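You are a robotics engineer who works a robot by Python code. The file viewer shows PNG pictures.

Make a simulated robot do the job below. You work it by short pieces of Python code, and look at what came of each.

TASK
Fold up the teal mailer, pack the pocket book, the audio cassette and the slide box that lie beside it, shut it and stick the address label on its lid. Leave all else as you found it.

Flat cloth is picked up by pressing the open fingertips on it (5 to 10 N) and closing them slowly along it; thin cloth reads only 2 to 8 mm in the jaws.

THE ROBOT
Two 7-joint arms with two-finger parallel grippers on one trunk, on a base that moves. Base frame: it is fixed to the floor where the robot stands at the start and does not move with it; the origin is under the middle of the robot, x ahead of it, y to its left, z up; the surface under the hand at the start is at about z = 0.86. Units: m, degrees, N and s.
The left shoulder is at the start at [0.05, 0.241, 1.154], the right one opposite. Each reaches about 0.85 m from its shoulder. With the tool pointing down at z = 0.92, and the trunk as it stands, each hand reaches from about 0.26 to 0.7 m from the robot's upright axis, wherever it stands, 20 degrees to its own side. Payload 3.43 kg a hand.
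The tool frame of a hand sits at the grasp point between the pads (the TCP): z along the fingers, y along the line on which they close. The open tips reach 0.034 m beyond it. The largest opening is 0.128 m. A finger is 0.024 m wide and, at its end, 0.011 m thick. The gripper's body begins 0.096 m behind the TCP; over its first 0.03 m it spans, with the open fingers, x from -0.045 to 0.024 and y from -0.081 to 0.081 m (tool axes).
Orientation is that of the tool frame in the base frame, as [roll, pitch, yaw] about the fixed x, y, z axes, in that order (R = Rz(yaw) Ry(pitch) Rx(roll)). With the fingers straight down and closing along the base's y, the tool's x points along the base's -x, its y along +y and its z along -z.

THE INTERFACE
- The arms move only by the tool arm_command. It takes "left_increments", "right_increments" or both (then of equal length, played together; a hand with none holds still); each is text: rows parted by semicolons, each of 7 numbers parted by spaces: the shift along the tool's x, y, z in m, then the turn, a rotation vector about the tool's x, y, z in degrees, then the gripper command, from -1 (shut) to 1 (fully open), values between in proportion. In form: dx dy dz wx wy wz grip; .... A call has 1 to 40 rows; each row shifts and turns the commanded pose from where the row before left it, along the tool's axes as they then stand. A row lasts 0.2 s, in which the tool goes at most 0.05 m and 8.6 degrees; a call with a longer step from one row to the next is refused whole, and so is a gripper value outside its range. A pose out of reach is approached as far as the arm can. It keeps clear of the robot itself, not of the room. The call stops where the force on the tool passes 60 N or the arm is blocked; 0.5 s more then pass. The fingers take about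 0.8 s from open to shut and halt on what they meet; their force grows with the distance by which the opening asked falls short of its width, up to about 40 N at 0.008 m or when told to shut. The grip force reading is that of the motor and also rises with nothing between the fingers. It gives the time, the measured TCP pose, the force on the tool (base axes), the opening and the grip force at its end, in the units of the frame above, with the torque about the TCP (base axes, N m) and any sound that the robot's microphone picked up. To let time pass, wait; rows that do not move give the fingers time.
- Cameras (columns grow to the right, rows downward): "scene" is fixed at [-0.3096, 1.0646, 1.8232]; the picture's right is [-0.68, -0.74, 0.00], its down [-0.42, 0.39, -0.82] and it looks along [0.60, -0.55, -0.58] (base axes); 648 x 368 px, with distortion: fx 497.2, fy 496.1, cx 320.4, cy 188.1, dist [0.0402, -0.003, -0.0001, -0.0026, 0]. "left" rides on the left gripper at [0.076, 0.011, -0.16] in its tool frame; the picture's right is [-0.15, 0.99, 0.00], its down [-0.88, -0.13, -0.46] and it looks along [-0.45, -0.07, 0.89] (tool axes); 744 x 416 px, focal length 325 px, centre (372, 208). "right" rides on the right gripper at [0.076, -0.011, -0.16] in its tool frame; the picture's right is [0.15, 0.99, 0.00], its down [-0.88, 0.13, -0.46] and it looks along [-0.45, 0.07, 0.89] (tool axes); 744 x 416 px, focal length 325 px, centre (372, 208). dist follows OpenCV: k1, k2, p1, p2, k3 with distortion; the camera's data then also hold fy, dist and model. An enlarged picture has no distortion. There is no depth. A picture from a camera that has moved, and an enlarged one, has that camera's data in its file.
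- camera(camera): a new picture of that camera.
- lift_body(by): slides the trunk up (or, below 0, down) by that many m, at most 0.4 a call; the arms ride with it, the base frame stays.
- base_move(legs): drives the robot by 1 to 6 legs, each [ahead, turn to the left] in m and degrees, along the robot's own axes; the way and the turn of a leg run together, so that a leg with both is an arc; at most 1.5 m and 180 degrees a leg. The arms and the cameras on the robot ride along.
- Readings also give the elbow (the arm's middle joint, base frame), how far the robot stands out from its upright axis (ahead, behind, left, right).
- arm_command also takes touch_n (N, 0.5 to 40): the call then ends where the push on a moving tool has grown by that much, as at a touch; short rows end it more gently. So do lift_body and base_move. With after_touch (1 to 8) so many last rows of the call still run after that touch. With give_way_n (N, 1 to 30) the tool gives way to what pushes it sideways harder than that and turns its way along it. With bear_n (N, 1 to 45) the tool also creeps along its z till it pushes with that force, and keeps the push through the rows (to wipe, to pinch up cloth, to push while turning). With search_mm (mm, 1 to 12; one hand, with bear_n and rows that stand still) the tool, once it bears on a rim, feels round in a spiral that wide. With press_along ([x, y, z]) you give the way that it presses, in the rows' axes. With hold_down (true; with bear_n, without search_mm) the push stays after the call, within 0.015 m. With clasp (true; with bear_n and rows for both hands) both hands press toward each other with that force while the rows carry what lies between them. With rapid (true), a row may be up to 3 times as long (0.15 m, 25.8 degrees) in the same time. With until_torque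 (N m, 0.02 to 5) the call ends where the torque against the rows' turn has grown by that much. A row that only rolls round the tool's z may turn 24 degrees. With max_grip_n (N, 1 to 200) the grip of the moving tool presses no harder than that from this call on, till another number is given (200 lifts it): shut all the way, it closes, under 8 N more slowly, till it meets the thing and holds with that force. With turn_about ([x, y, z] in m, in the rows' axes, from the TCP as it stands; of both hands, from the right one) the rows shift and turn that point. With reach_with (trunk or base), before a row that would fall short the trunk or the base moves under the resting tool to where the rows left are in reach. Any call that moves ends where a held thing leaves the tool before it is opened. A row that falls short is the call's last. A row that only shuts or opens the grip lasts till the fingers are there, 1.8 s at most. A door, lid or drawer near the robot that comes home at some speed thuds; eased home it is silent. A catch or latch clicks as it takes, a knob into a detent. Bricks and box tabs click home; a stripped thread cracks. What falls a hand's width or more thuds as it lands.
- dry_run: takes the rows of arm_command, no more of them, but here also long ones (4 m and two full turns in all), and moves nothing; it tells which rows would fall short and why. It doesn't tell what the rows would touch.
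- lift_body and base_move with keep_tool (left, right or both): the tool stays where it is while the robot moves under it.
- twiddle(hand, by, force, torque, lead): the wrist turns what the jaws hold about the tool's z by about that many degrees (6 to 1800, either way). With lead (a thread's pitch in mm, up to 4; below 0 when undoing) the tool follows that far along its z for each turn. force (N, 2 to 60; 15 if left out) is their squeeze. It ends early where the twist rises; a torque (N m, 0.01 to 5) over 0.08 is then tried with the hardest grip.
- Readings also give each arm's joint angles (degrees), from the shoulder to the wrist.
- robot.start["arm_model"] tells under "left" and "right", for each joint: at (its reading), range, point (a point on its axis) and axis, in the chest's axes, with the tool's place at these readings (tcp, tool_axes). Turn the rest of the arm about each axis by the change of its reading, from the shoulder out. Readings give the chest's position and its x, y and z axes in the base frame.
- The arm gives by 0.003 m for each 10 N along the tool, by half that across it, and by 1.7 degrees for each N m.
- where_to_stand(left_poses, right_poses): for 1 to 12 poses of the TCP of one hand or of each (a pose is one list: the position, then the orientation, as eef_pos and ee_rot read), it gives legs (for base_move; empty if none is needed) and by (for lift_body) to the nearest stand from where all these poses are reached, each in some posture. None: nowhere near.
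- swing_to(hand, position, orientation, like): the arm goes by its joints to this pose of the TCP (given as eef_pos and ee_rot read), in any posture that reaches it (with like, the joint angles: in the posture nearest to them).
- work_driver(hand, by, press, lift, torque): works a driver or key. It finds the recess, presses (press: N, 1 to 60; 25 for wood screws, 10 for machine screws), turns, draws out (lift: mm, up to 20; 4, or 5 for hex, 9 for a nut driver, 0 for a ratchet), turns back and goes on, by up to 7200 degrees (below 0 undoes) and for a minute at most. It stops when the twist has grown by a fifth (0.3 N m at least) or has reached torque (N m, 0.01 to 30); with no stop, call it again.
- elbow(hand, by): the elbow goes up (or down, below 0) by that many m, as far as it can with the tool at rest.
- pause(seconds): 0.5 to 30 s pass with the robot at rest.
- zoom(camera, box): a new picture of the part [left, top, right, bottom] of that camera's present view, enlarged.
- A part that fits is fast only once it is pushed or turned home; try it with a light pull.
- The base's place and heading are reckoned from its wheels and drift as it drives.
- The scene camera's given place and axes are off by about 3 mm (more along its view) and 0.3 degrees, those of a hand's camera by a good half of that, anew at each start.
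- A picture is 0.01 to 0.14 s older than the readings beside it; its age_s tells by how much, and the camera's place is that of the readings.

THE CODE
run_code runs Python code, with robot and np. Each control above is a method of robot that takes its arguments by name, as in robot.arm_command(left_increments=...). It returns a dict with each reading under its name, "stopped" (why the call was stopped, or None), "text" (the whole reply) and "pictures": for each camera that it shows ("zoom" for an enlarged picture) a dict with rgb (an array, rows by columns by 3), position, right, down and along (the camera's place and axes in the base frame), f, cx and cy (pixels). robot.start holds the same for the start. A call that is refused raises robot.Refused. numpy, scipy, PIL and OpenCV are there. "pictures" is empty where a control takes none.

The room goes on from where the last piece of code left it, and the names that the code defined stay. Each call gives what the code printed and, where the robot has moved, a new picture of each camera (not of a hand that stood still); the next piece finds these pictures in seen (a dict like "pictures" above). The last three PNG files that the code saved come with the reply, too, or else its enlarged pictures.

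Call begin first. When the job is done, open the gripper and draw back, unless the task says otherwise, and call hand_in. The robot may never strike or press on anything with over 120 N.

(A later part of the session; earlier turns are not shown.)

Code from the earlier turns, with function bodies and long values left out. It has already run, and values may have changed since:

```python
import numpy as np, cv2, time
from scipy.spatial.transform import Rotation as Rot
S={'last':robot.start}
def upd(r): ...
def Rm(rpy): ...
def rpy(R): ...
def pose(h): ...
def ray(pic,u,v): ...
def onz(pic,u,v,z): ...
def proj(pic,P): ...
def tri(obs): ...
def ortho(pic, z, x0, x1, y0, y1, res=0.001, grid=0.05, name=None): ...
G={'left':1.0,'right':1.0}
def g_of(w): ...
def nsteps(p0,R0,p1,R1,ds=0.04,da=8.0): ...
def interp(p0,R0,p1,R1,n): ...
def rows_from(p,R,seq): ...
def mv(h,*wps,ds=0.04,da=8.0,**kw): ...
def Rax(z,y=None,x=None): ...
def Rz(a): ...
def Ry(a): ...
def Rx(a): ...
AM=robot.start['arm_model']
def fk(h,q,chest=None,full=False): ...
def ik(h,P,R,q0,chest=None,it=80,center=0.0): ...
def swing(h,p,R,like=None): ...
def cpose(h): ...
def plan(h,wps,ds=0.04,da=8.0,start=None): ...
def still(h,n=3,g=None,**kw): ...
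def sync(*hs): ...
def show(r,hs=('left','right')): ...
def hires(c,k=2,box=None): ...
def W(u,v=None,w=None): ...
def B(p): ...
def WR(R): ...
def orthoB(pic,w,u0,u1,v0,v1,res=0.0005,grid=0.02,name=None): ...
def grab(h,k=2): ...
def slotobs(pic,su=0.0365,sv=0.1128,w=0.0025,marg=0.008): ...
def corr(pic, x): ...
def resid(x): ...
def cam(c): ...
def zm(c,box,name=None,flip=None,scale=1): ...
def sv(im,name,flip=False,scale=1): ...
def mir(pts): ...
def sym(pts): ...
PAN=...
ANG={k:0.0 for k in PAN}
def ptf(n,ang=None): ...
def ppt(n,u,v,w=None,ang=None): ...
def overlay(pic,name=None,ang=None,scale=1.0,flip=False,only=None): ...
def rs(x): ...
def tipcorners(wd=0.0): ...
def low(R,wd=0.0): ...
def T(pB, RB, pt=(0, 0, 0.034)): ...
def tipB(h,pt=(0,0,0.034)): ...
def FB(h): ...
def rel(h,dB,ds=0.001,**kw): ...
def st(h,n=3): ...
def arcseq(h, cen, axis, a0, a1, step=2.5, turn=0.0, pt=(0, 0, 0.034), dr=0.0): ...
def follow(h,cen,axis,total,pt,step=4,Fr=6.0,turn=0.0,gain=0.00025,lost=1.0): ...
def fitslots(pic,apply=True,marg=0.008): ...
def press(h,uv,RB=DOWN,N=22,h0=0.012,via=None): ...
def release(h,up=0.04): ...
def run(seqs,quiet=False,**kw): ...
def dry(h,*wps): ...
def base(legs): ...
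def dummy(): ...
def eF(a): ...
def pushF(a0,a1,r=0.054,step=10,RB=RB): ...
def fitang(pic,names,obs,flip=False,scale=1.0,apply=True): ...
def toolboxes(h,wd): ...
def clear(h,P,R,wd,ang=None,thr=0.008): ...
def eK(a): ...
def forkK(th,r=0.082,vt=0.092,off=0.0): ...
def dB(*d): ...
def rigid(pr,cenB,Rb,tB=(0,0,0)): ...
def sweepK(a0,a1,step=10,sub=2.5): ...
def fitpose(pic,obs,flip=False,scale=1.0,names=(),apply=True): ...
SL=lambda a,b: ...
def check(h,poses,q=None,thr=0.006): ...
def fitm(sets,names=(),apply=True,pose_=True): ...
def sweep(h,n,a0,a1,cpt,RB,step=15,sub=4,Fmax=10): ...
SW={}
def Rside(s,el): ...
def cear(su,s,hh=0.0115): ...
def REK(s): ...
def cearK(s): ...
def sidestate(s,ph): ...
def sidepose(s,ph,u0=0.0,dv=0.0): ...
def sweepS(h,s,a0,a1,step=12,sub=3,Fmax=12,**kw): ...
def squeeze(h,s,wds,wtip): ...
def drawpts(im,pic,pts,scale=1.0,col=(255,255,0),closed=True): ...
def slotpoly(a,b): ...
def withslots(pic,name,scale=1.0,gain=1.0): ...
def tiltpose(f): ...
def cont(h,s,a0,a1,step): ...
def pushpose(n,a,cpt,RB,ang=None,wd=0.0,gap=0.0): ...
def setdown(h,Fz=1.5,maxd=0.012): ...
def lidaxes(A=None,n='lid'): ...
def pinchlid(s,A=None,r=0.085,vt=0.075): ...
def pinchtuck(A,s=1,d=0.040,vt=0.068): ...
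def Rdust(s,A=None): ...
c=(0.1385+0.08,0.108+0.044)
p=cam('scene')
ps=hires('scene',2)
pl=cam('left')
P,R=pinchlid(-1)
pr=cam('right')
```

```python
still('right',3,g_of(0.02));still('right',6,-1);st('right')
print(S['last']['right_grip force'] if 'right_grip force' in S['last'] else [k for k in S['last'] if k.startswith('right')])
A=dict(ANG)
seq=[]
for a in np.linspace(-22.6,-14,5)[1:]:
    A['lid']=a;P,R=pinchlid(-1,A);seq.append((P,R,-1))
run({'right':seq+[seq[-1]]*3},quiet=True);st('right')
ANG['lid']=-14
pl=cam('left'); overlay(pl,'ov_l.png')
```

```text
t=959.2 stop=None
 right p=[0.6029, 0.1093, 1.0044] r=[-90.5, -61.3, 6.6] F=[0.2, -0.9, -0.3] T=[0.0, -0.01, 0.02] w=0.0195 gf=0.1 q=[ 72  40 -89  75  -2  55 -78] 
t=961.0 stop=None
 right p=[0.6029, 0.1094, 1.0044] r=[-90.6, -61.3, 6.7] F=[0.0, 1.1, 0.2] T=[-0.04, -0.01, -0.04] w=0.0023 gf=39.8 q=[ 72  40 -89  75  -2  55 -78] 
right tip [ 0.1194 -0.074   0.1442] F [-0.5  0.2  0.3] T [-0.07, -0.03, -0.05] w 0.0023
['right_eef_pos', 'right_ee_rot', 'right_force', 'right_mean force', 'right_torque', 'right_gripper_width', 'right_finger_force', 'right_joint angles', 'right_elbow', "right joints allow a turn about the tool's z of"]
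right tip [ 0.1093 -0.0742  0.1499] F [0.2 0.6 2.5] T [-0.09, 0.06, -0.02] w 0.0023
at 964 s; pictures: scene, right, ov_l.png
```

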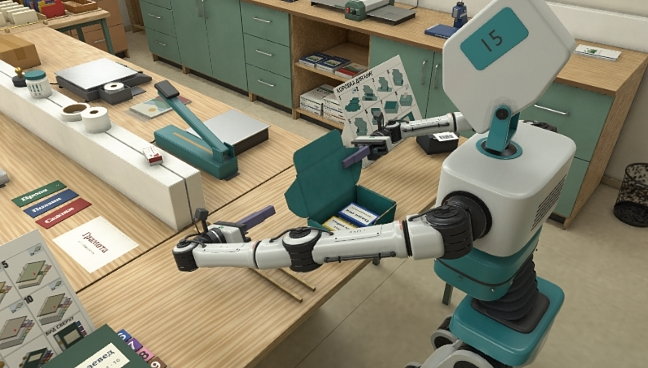

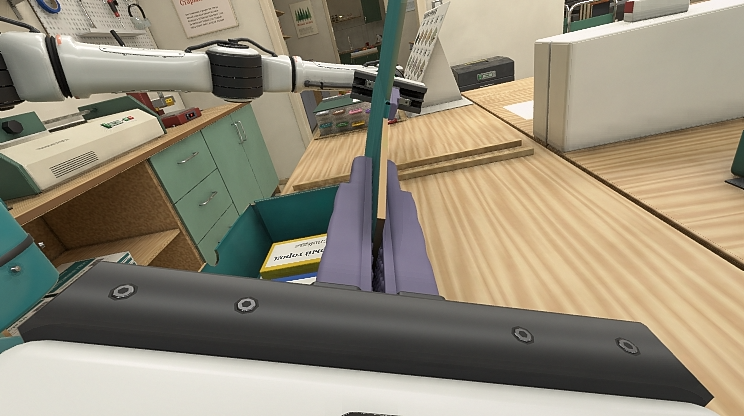

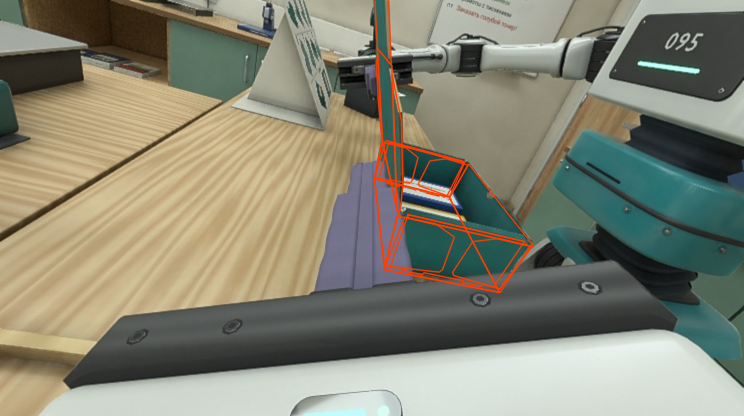

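```python
RD=Rdust(1)
ps=[]
(P,R),A=pushpose('dL',-8,c,RD(-8));ps.append(('pre',(P+dB(0,0.04,0),R),0,ANG));ps.append(('-8',(P,R),0,ANG))
for a in (0,15,30,45,60,75,90,105,120,128,135):
    pr_,A=pushpose('dL',a,c,RD(a));ps.append((str(a),pr_,0,A))
check('left',ps)
dry('left',*[p[1] for p in ps])
print(tipB('left'), B(ps[0][1][0]+ps[0][1][1]@[0,0,0.034]))
```

```text
pre [ 72.  43. -91.  28.   1. 108. -88.]  {}
-8 [ 72.  47. -91.  43.   1.  97. -88.]  {'tip+/dL': 5.1}
0 [ 72.  49. -91.  45.   1.  96. -88.]  {'tip+/dL': -1.0}
15 [ 75.  53. -92.  52.  -2.  93. -87.]  {'tip+/dL': -0.0}
30 [ 78.  56. -93.  59.  -5.  90. -85.]  {'tip+/dL': -0.3}
45 [ 80.  59. -94.  65.  -8.  86. -83.]  {'tip+/dL': -0.6}
60 [ 83.  61. -95.  70. -11.  83. -80.]  {'tip+/dL': 0.2, 'tip-/dL': 5.0}
75 [ 86.  65. -96.  79. -15.  76. -75.]  {'tip+/dL': 0.3, 'tip-/dL': 3.1}
90 [ 90.  67. -97.  86. -20.  70. -69.]  {'tip+/dL': -0.1, 'tip-/dL': 1.1}
105 [ 91.  69. -97.  91. -21.  64. -65.]  {'tip+/dL': 0.3, 'tip-/dL': -0.2}
120 [ 92.  70. -98.  96. -24.  58. -61.]  {'tip+/dL': 2.1, 'tip-/dL': -0.2}
128 [ 92.  71. -98.  98. -25.  55. -60.]  {'tip+/dL': 3.3, 'tip-/dL': -0.2}
135 [ 92.  70. -98.  98. -25.  55. -60.]  {'tip+/dL': 4.5, 'tip-/dL': 0.2}
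every row is in reach
[0.1266 0.2021 0.1316] [0.1205 0.19   0.1393]
at 964 s; pictures: scene
```

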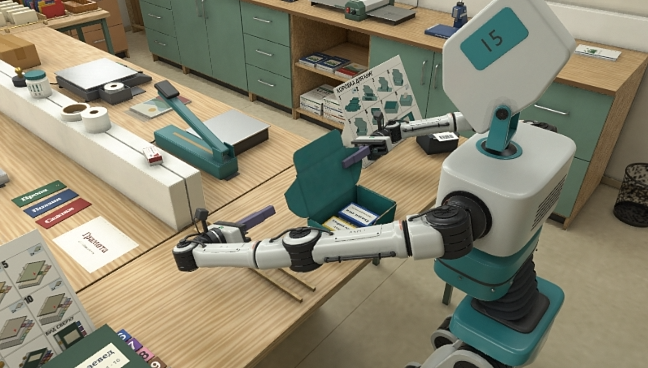

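```python
mv('left',ps[0][1],ps[1][1],ds=0.015,quiet=True);st('left')
ok=sweep('left','dL',-8,60,c,RD,step=12)
st('left');st('right')
A=dict(ANG);A['dL']=SW['a']
overlay(cam('left'),'ov_l.png',A)
overlay(hires('scene',2,box=(200,100,450,300)),'ov_s.png',A)
```

```text
left tip [0.1188 0.1512 0.1376] F [ 0.1 -0.1 -0.3] T [-0.05, -0.01, -0.04] w 0.0001
dL 3:0.9/1.7 15:1.2/1.9 26:2.4/2.8 37:2.4/2.4 49:2.1/2.5 60:2.9/3.5
left tip [0.0718 0.1377 0.1565] F [ 2.1  0.5 -0.7] T [0.04, -0.02, 0.06] w 0.0001
right tip [ 0.104  -0.0754  0.1502] F [-2.7  0.4  3.9] T [-0.05, 0.08, 0.55] w 0.0023
at 975 s; pictures: scene, left, ov_l.png, ov_s.png
```

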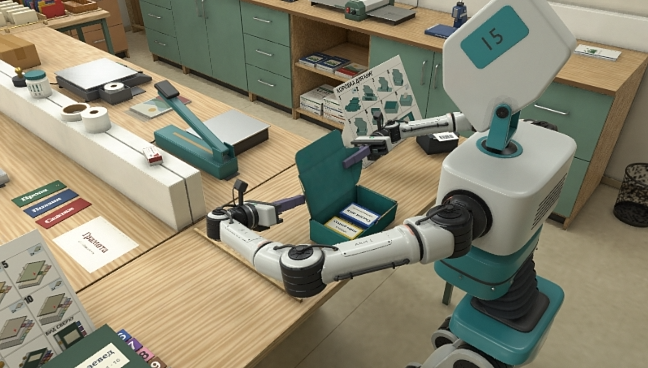

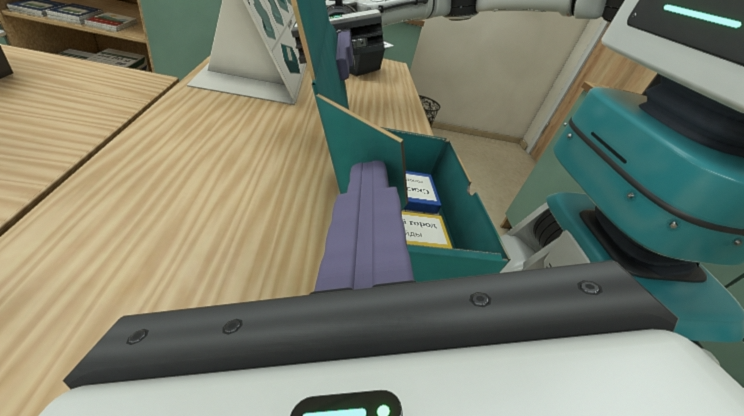

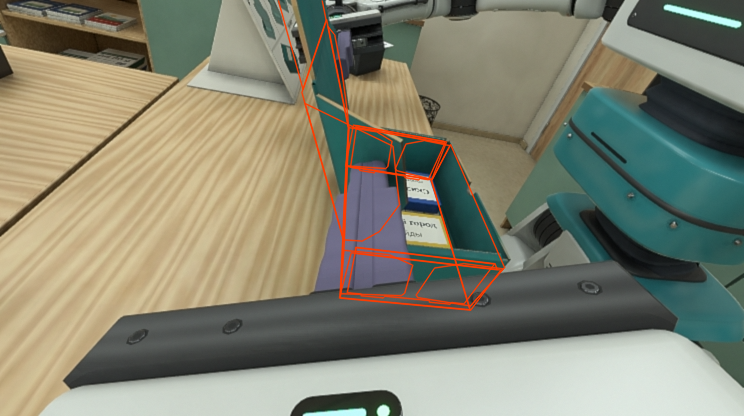

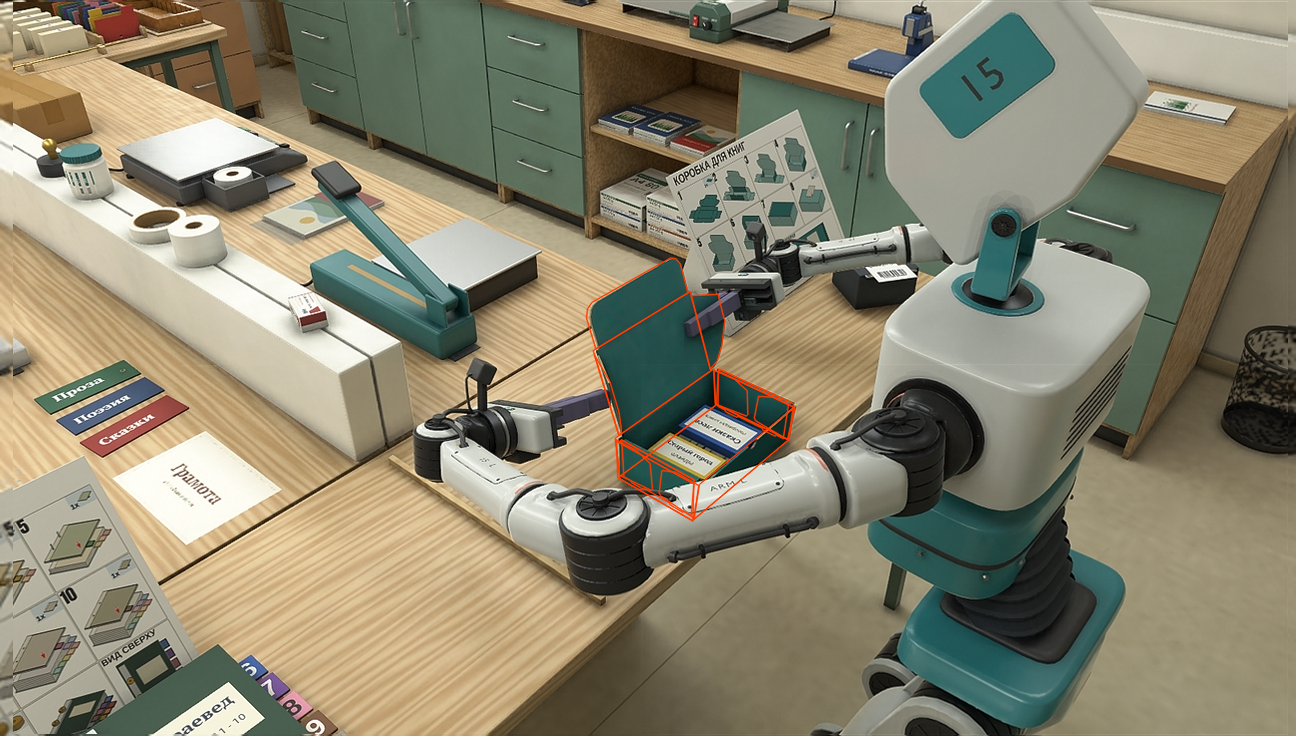

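```python
ok=sweep('left','dL',60,128,c,RD,step=12)
st('left');st('right')
A=dict(ANG);A['dL']=SW['a']
overlay(cam('left'),'ov_l.png',A)
overlay(cam('right'),'ov_r.png',A)
overlay(hires('scene',2,box=(200,100,450,300)),'ov_s.png',A)
```

```text
dL 71:1.5/3.0 83:1.8/2.5 94:1.7/2.3 105:1.8/2.7 117:2.8/4.0 128:2.5/4.0
left tip [0.0662 0.0899 0.1583] F [-0.3  4.2  0.4] T [0.01, -0.02, 0.11] w 0.0001
right tip [ 0.1054 -0.0754  0.15  ] F [-2.  -1.5  3.6] T [-0.19, 0.2, 0.11] w 0.0023
at 984 s; pictures: scene, left, ov_l.png, ov_r.png, ov_s.png
```

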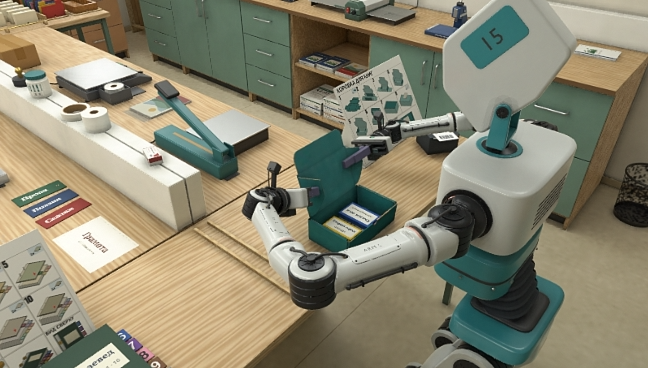

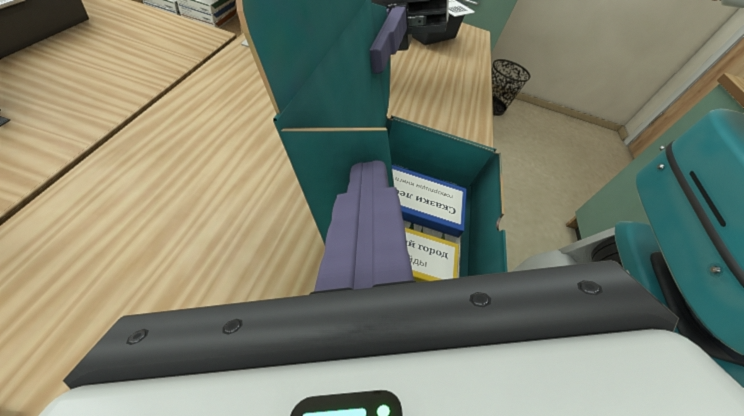

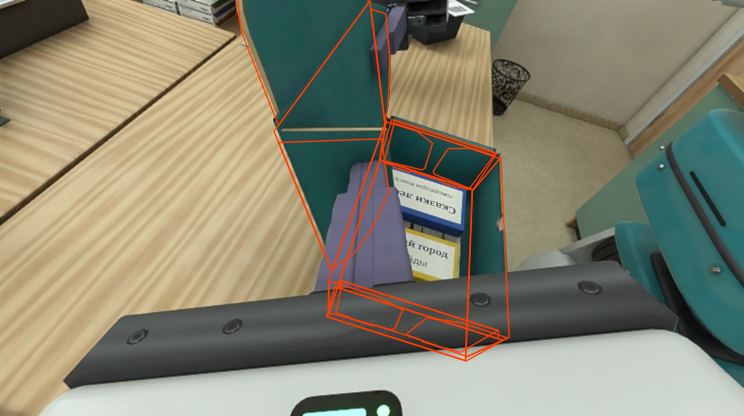

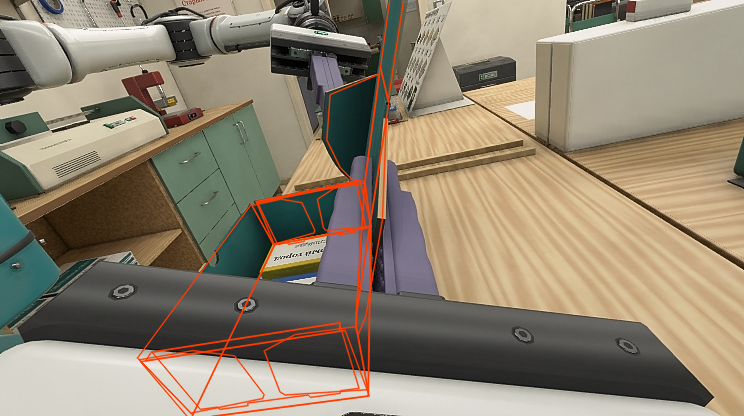

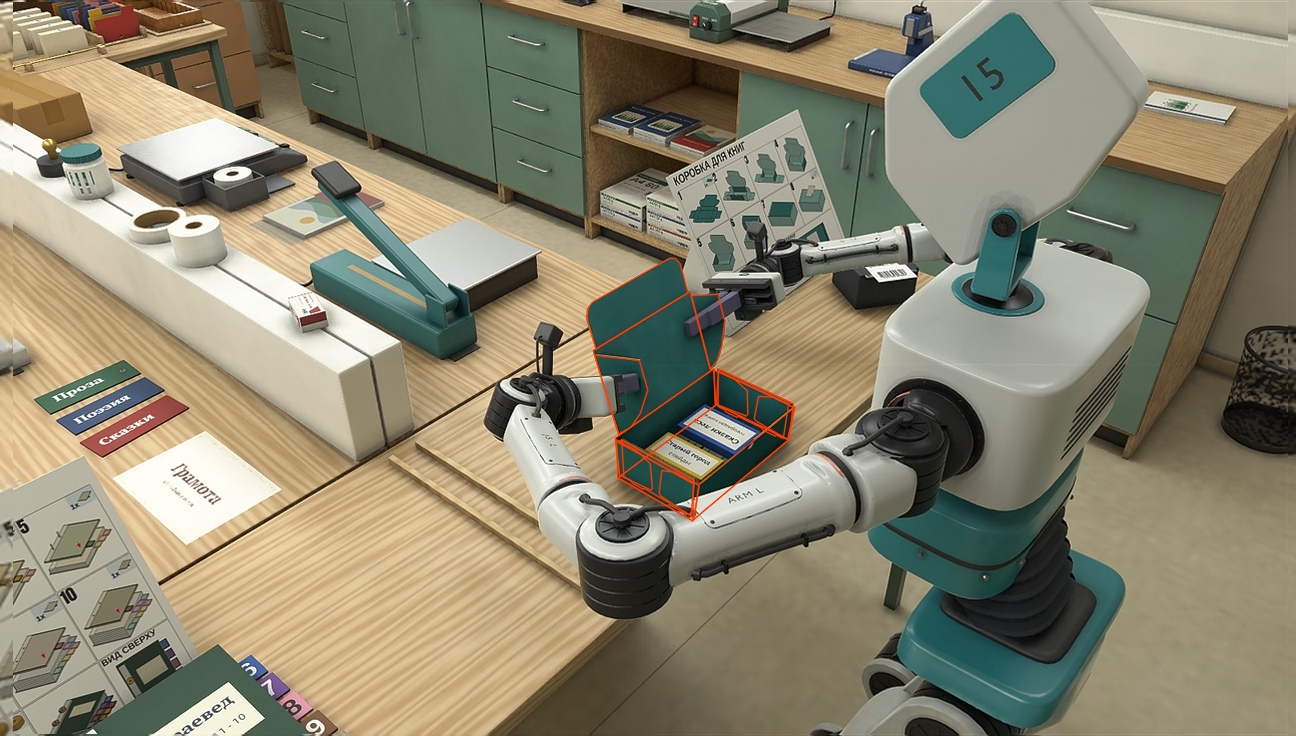

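```python
ok=sweep('left','dL',128,80,c,RD,step=16)
rel('left',dB(0,0.03,0)) if False else None
P,R=cpose('left');mv('left',(P+dB(0,0.04,0.0),R),quiet=True)
st('left');st('right')
A=dict(ANG);A['dL']=95
pl=hires('left',2);overlay(pl,'ov_l.png',A)
pr=hires('right',2);overlay(pr,'ov_r.png',A)
ps_=hires('scene',2,box=(200,100,450,300));overlay(ps_,'ov_s.png',A)
```

```text
dL 112:0.9/1.3 96:-0.1/0.8 80:1.0/1.0
left tip [0.0631 0.1616 0.16  ] F [ 0.2 -0.3 -0.3] T [0.0, 0.0, -0.02] w 0.0001
right tip [ 0.1063 -0.0768  0.1497] F [-0.5 -0.2  3. ] T [-0.25, 0.19, 0.07] w 0.0023
at 991 s; pictures: scene, left, ov_l.png, ov_r.png, ov_s.png
```

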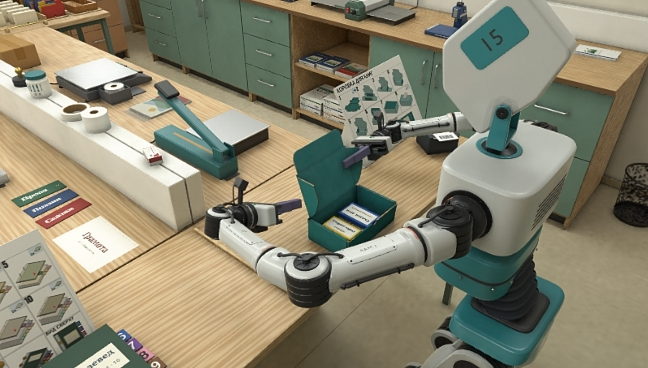

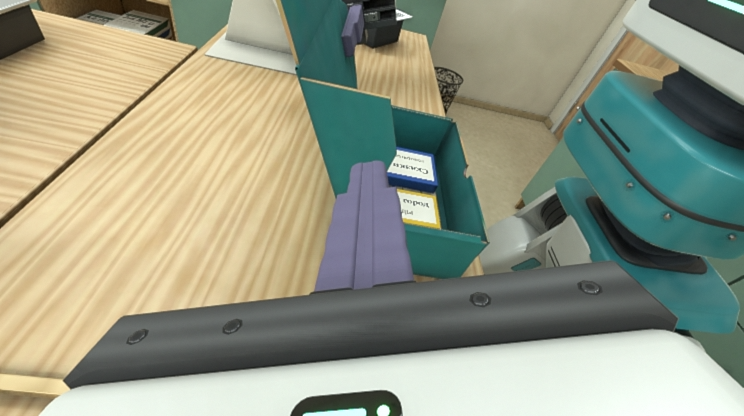

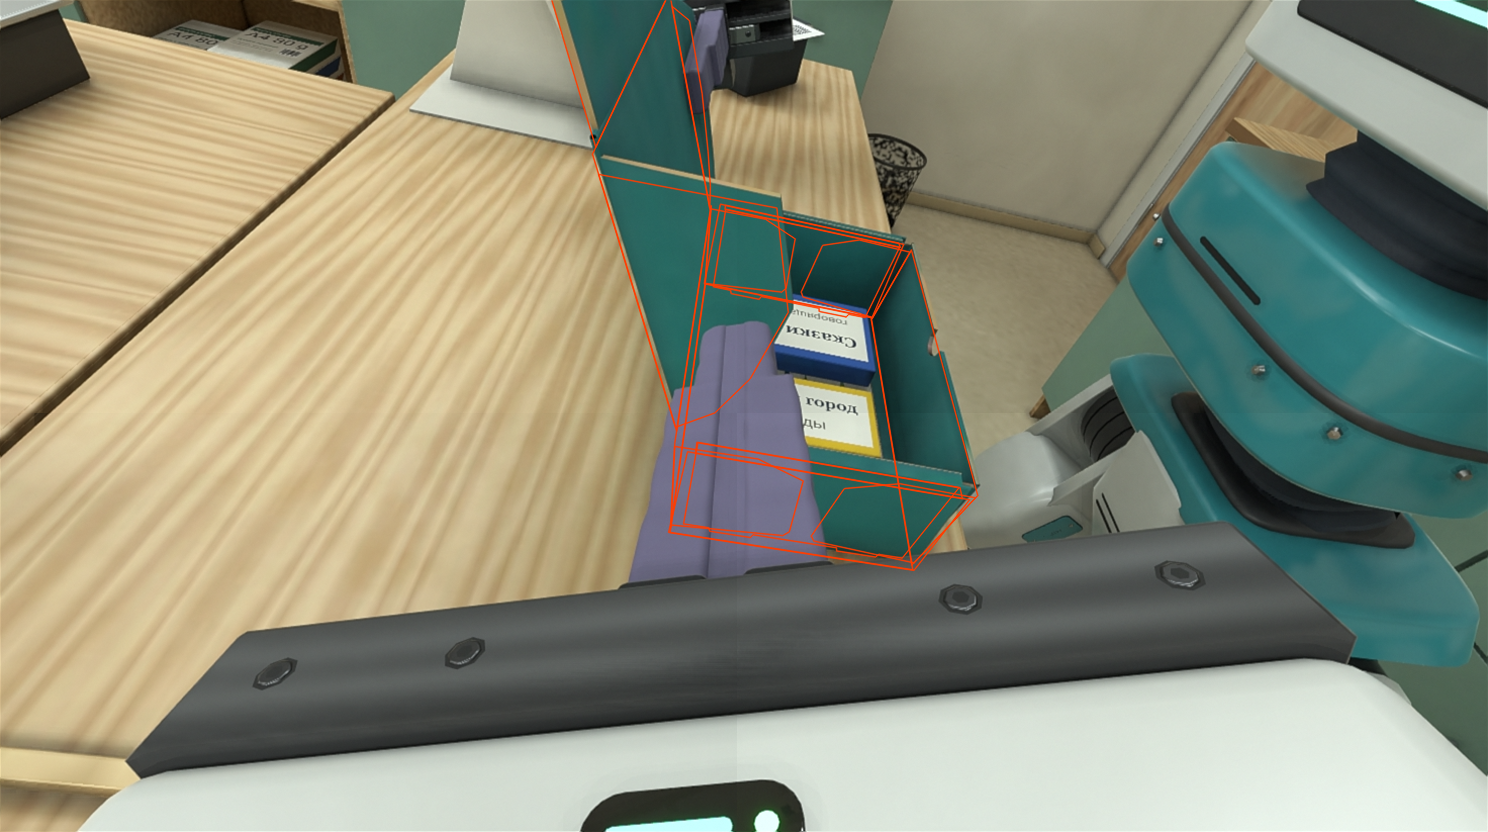

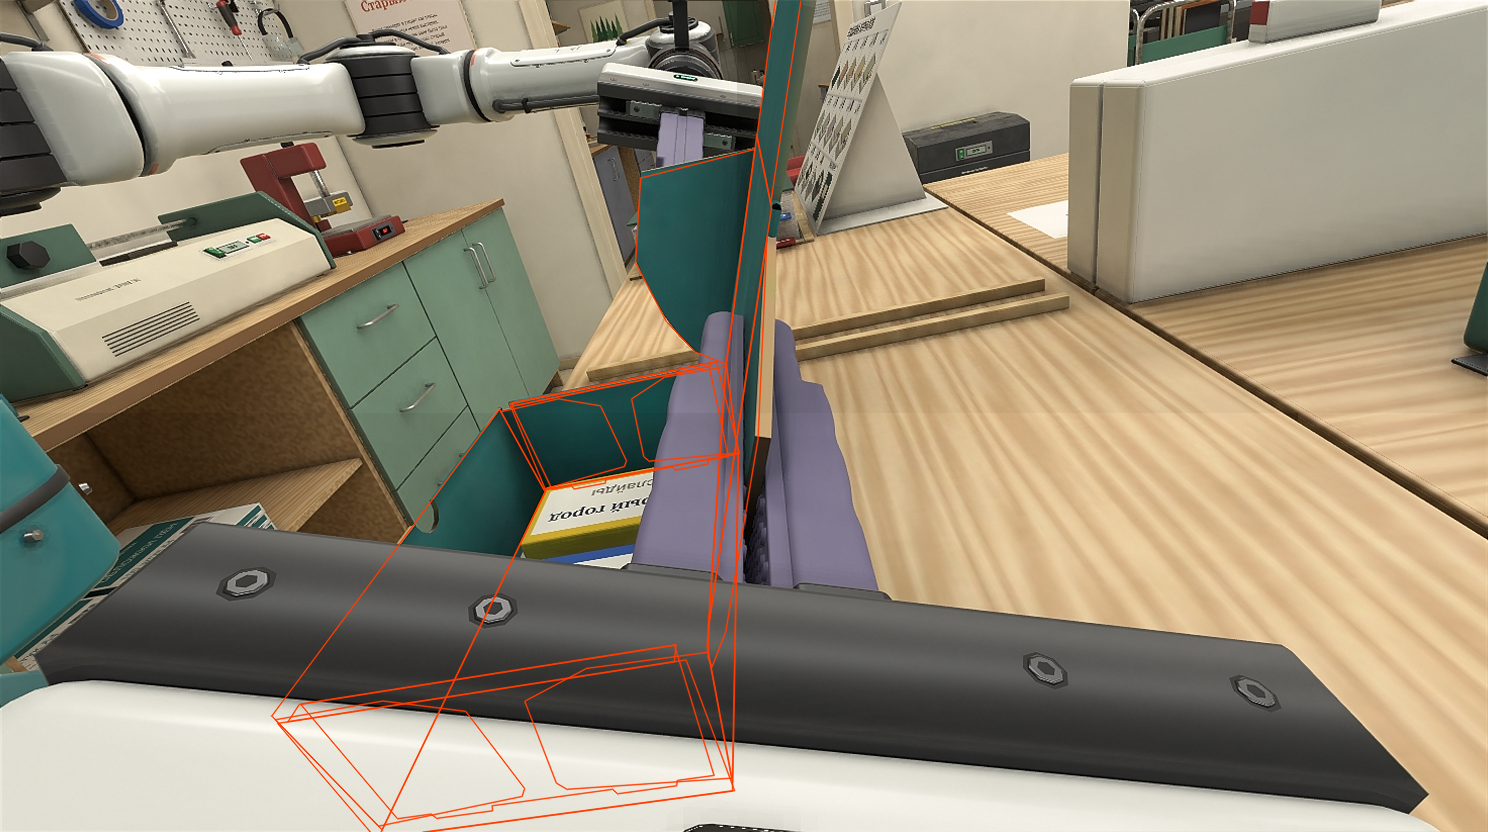

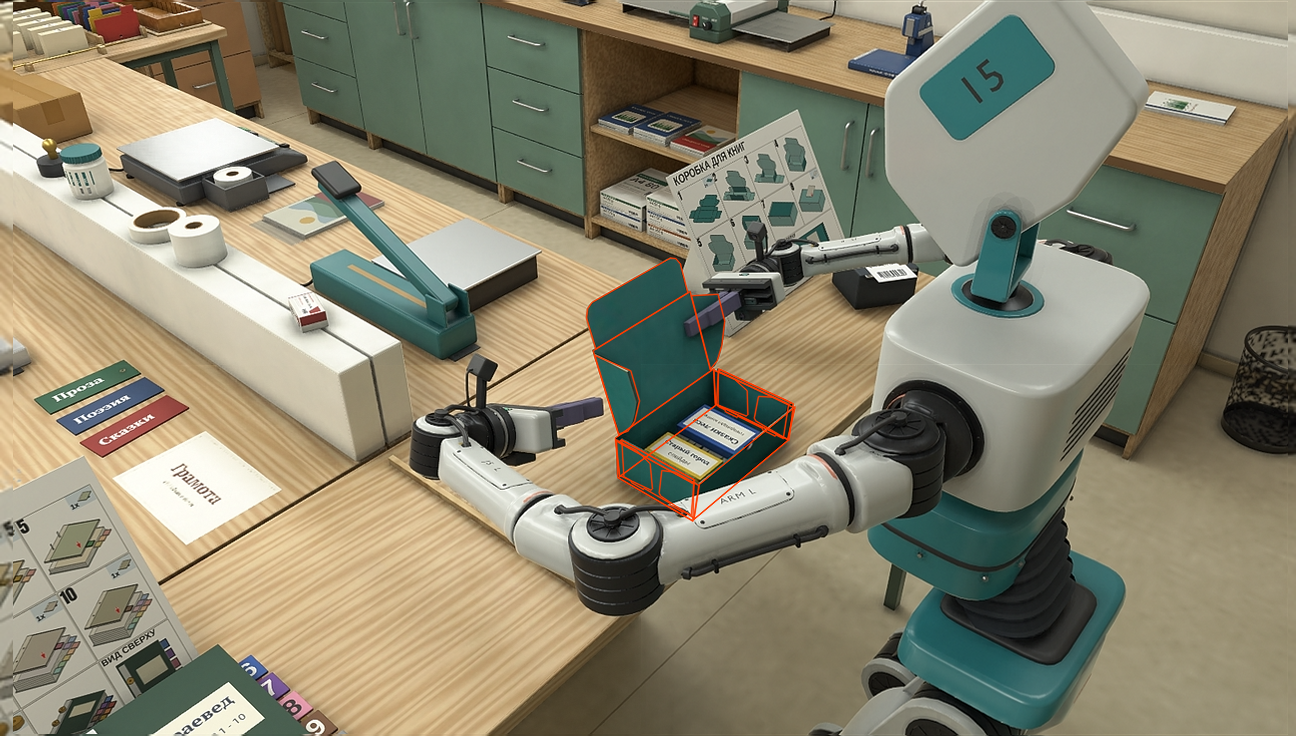

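```python
ANG['dL']=97
DT,VT=0.032,0.0775
def AA(**k):
    A=dict(ANG);A.update(k);return A
ps=[]
P0,R0=pinchtuck(ANG,1,DT,VT)
ps.append(('pre',(P0+dB(0,0.06,0),R0),0.04,ANG));ps.append(('in',(P0,R0),0.04,ANG))
for l,t,K in ((-14,0,84),(-5,15,84),(5,30,84.5),(15,45,85),(25,60,86),(35,75,87),(45,86,88),(55,90,88),(62,90,88),(66,90,88),(68,90,88),(70,90,88),(72,90,88)):
    A=AA(lid=l,tuck=t,K=K,dR=97);ps.append((str((l,t)),pinchtuck(A,1,DT,VT),0.003,A))
    print(l,t,ppt('tuck',0.336,0,None,A).round(4))
print('F top',ppt('F',-0.138,0))
check('left',ps,q=np.array([67,43,-58,56,-23,82,122.]))
print(np.array(AM['left']['range']).T, S['last']['left_joint angles'])
Pc,Rc=cpose('left');print(Rot.from_matrix(Rc.T@R0).as_rotvec(degrees=True))
```

```text
-14 0 [0.1443 0.     0.2557]
-5 15 [0.098 0.    0.265]
5 30 [0.0463 0.     0.2595]
15 45 [0.0006 0.     0.2388]
25 60 [-0.0361  0.      0.2058]
35 75 [-0.0584  0.      0.166 ]
45 86 [-0.0688  0.      0.1292]
55 90 [-0.0734  0.      0.1011]
62 90 [-0.0761  0.      0.0831]
66 90 [-0.0766  0.      0.0728]
68 90 [-0.0766  0.      0.0676]
70 90 [-0.0764  0.      0.0624]
72 90 [-0.076   0.      0.0573]
F top [-0.0761  0.      0.0697]
pre [ 65.  49. -55.  55. -22.  90. 113.]  {}
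in [ 63.  48. -55.  65. -23.  79. 115.]  {}
(-14, 0) [ 63.  48. -55.  65. -23.  79. 115.]  {'tip+/tuck': -0.0, 'tip-/tuck': 0.0}
(-5, 15) [ 56.  53. -48.  77. -24.  76.  94.]  {'tip+/tuck': -0.0, 'tip-/tuck': -0.0}
(5, 30) [ 46.  58. -39.  88. -26.  73.  71.]  {'tip+/tuck': -0.0, 'tip-/tuck': 0.0}
(15, 45) [ 34.  60. -29.  96. -27.  71.  46.]  {'tip+/tuck': -0.0, 'tip-/tuck': -0.0}
(25, 60) [ 20.  60. -17. 102. -31.  71.  20.]  {'tip+/tuck': -0.0, 'tip-/tuck': 0.0}
(35, 75) [  9.  55.  -7. 105. -37.  74.  -4.]  {'tip+/tuck': -0.0, 'tip-/tuck': 0.0}
(45, 86) [  2.  48.   0. 106. -43.  78. -25.]  {'tip+/tuck': -0.0, 'tip-/tuck': -0.0, 'tip-/dL': 2.1}
(55, 90) [ -1.  44.   3. 106. -47.  81. -41.]  {'tip+/tuck': -0.0, 'tip-/tuck': 0.0, 'tip-/dL': 0.7}
(62, 90) [ -3.  42.   4. 105. -49.  83. -49.]  {'tip+/tuck': -0.0, 'tip-/tuck': -0.0, 'tip-/dL': 0.7}
(66, 90) [ -4.  40.   4. 105. -50.  84. -54.]  {'tip+/tuck': -0.0, 'tip-/tuck': -0.0, 'tip-/dL': 0.7}
(68, 90) [ -4.  40.   5. 104. -51.  85. -56.]  {'tip+/tuck': -0.0, 'tip-/tuck': 0.0, 'tip-/dL': 0.7, 'fin-/SL': 3.7, 'fin-/pL': 3.7}
(70, 90) [ -4.  39.   5. 104. -51.  85. -59.]  {'tip+/tuck': -0.0, 'tip-/tuck': 0.0, 'tip-/eFL': 5.8, 'fin-/eFL': 5.7, 'tip-/dL': 0.7, 'tip-/SL': 3.4, 'fin-/SL': 0.9, 'tip-/pL': 3.0, 'fin-/pL': 0.8, 'tip-/IL': 3.1}
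(72, 90) [ -5.  38.   5. 103. -52.  86. -61.]  {'tip+/F': 5.8, 'tip+/tuck': -0.0, 'tip-/tuck': 0.0, 'tip-/eFL': 1.3, 'fin-/eFL': 5.2, 'tip-/dL': 0.7, 'tip+/SL': 3.7, 'tip-/SL': -1.1, 'fin+/SL': 2.2, 'fin-/SL': 0.8, 'tip+/pL': 5.0, 'tip-/pL': -1.2, 'fin+/pL': 4.9, 'fin-/pL': 0.8, 'tip+/IL': 5.4, 'tip-/IL': -0.8}
[[ -66.  -23. -147.    2. -164. -115. -172.]
 [ 170.  147.  147.  144.  164.  115.  172.]] [82.7, 67.1, -89.7, 75.5, -18.6, 81.5, -73.3]
[ -27.582    -7.4876 -176.9609]
at 991 s; pictures: none, as the robot has not moved
```

```python
Pc,Rc=cpose('left')
Pa=P0+dB(-0.03,0.10,0)
Rmid=R0@Rz(-90); Rst=R0@Rz(-175)
pl_=[('a',(Pa,Rst),0.04,ANG),('b',(Pa,R0@Rz(-130)),0.04,ANG),('c',(Pa,Rmid),0.04,ANG),('d',(Pa,R0@Rz(-45)),0.04,ANG),('e',(Pa,R0),0.04,ANG),('f',(P0+dB(0,0.05,0),R0),0.04,ANG)]
check('left',pl_)
dry('left',*[p[1] for p in pl_])
```

```text
a [ 78.  59. -85.  59.  -3.  91. -82.]  {}
b [  70.   58.  -70.   59.  -10.   92. -123.]  {}
c [  63.   57.  -57.   59.  -17.   93. -159.]  {}
d [  49.   26.   18.   58.  -75.  115. -172.] IKERR 0.0096 8.2 {}
e [  52.   22.   25.   53.  -82.  115. -172.] IKERR 0.0362 54.7 {}
f [  54.   16.   23.   56.  -87.  115. -172.] IKERR 0.0119 54.6 {}
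left hand would fall short: row 4, 5, 6 (row 4: joint 6, 7 at its end (1 is at the shoulder); short by 0.001 m and 7.0 degrees; another posture of the arm reaches the last pose; with reach_with the robot looks for a place from which the rows are in reach)
at 991 s; pictures: scene
```

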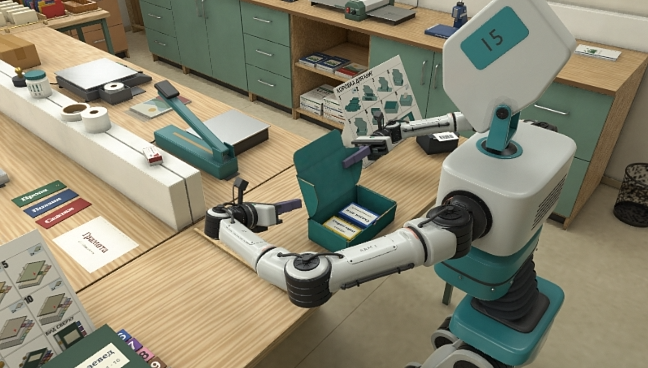

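```python
pl_=[(str(a),(Pa,R0@Rz(a)),0.04,ANG) for a in (175,130,90,45,0)]+[('f',(P0+dB(0,0.05,0),R0),0.04,ANG)]
check('left',pl_)
r=dry('left',*[p[1] for p in pl_])
if 'every row is in reach' in r['text']:
    G['left']=g_of(0.04)
    mv('left',*[p[1] for p in pl_],ds=0.03,quiet=True);still('left',2);st('left')
    pl=hires('left',2);overlay(pl,'ov_l.png')
    pr=hires('right',2);overlay(pr,'ov_r.png')
```

```text
175 [ 79.  59. -86.  59.  -2.  91. -73.]  {}
130 [  87.   59. -101.   59.    5.   91.  -32.]  {}
90 [  94.   58. -113.   59.   12.   92.    4.]  {}
45 [ 102.   56. -128.   59.   21.   93.   45.]  {}
0 [ 108.   52. -144.   59.   30.   96.   84.]  {}
f [ 106.   45. -142.   57.   34.   91.   85.]  {}
every row is in reach
t=1000.0 stop=None
 left p=[0.5881, 0.3776, 1.0861] r=[-90.3, 70.0, -174.2] F=[0.3, 0.5, 1.3] T=[0.01, -0.02, -0.01] w=0.0398 gf=0.0 q=[  90   52 -110   57   12   86   94] 
left tip [0.1324 0.1264 0.226 ] F [0.1 0.1 0.2] T [-0.01, 0.01, 0.02] w 0.0398
at 1001 s; pictures: scene, left, ov_l.png, ov_r.png
```

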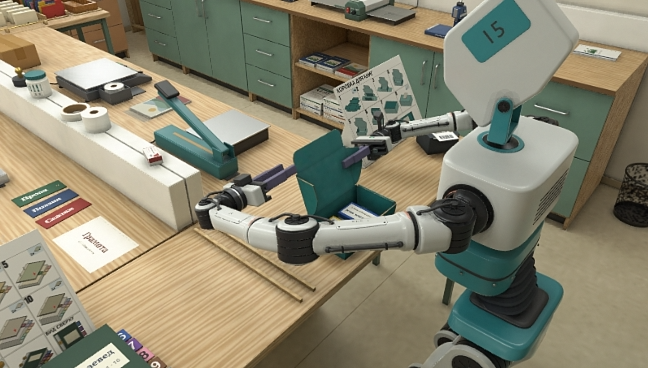

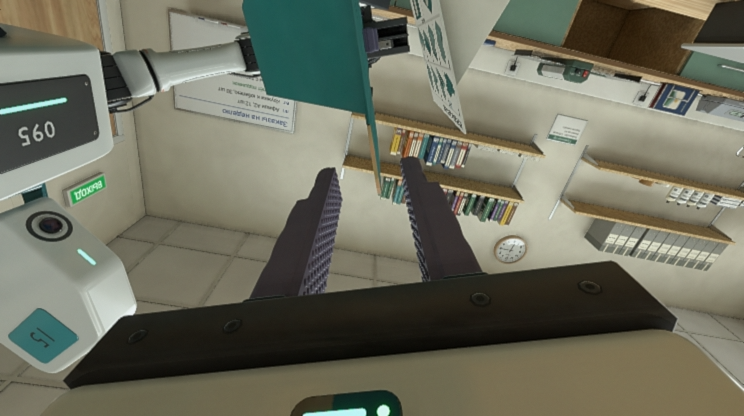

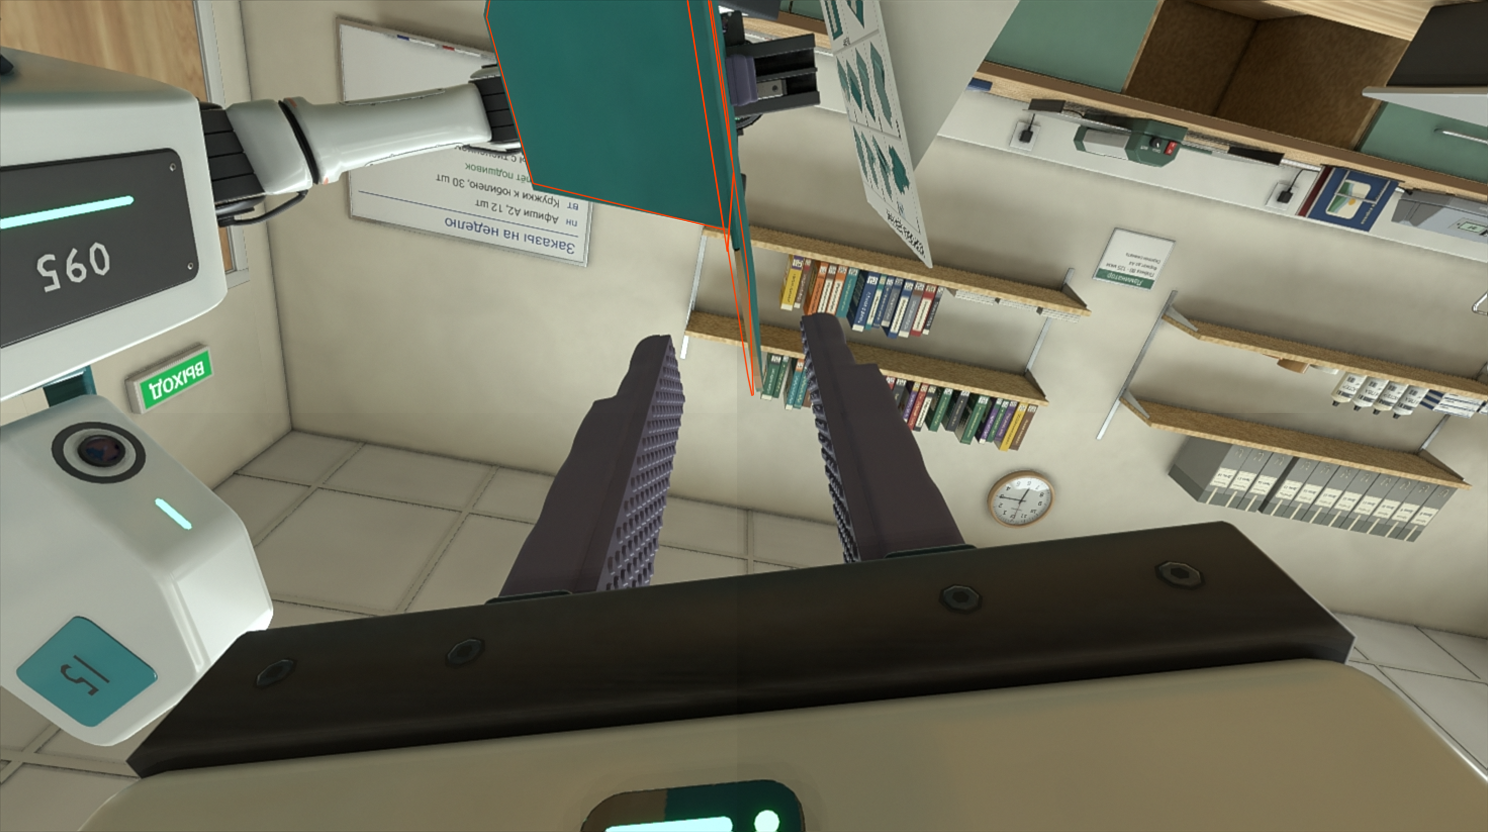

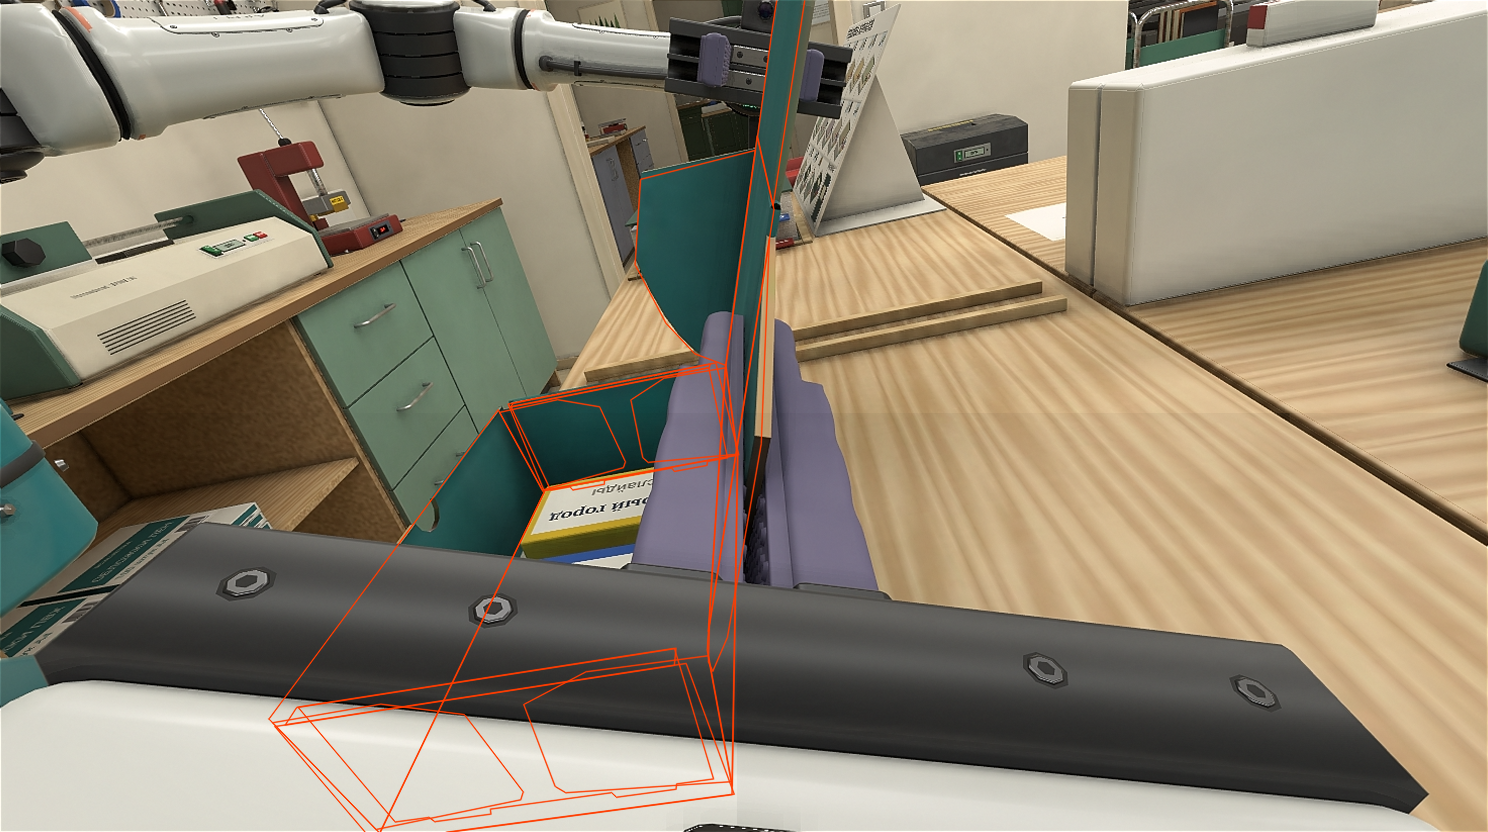

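```python
mv('left',(P0,R0),ds=0.012,quiet=True,touch_n=3);still('left',2)
r=dry('left',*[p[1] for p in ps[2:12]])
pl=hires('left',2,box=(250,0,500,300));overlay(pl,'ov_l.png')
```

```text
t=1003.7 stop=None
 left p=[0.5935, 0.33, 1.0869] r=[-90.4, 70.0, -174.2] F=[0.4, 0.2, 0.0] T=[-0.01, -0.01, -0.02] w=0.0398 gf=0.0 q=[  91   51 -109   65   12   78   93] 
every row is in reach
at 1004 s; pictures: scene, left, ov_l.png
```

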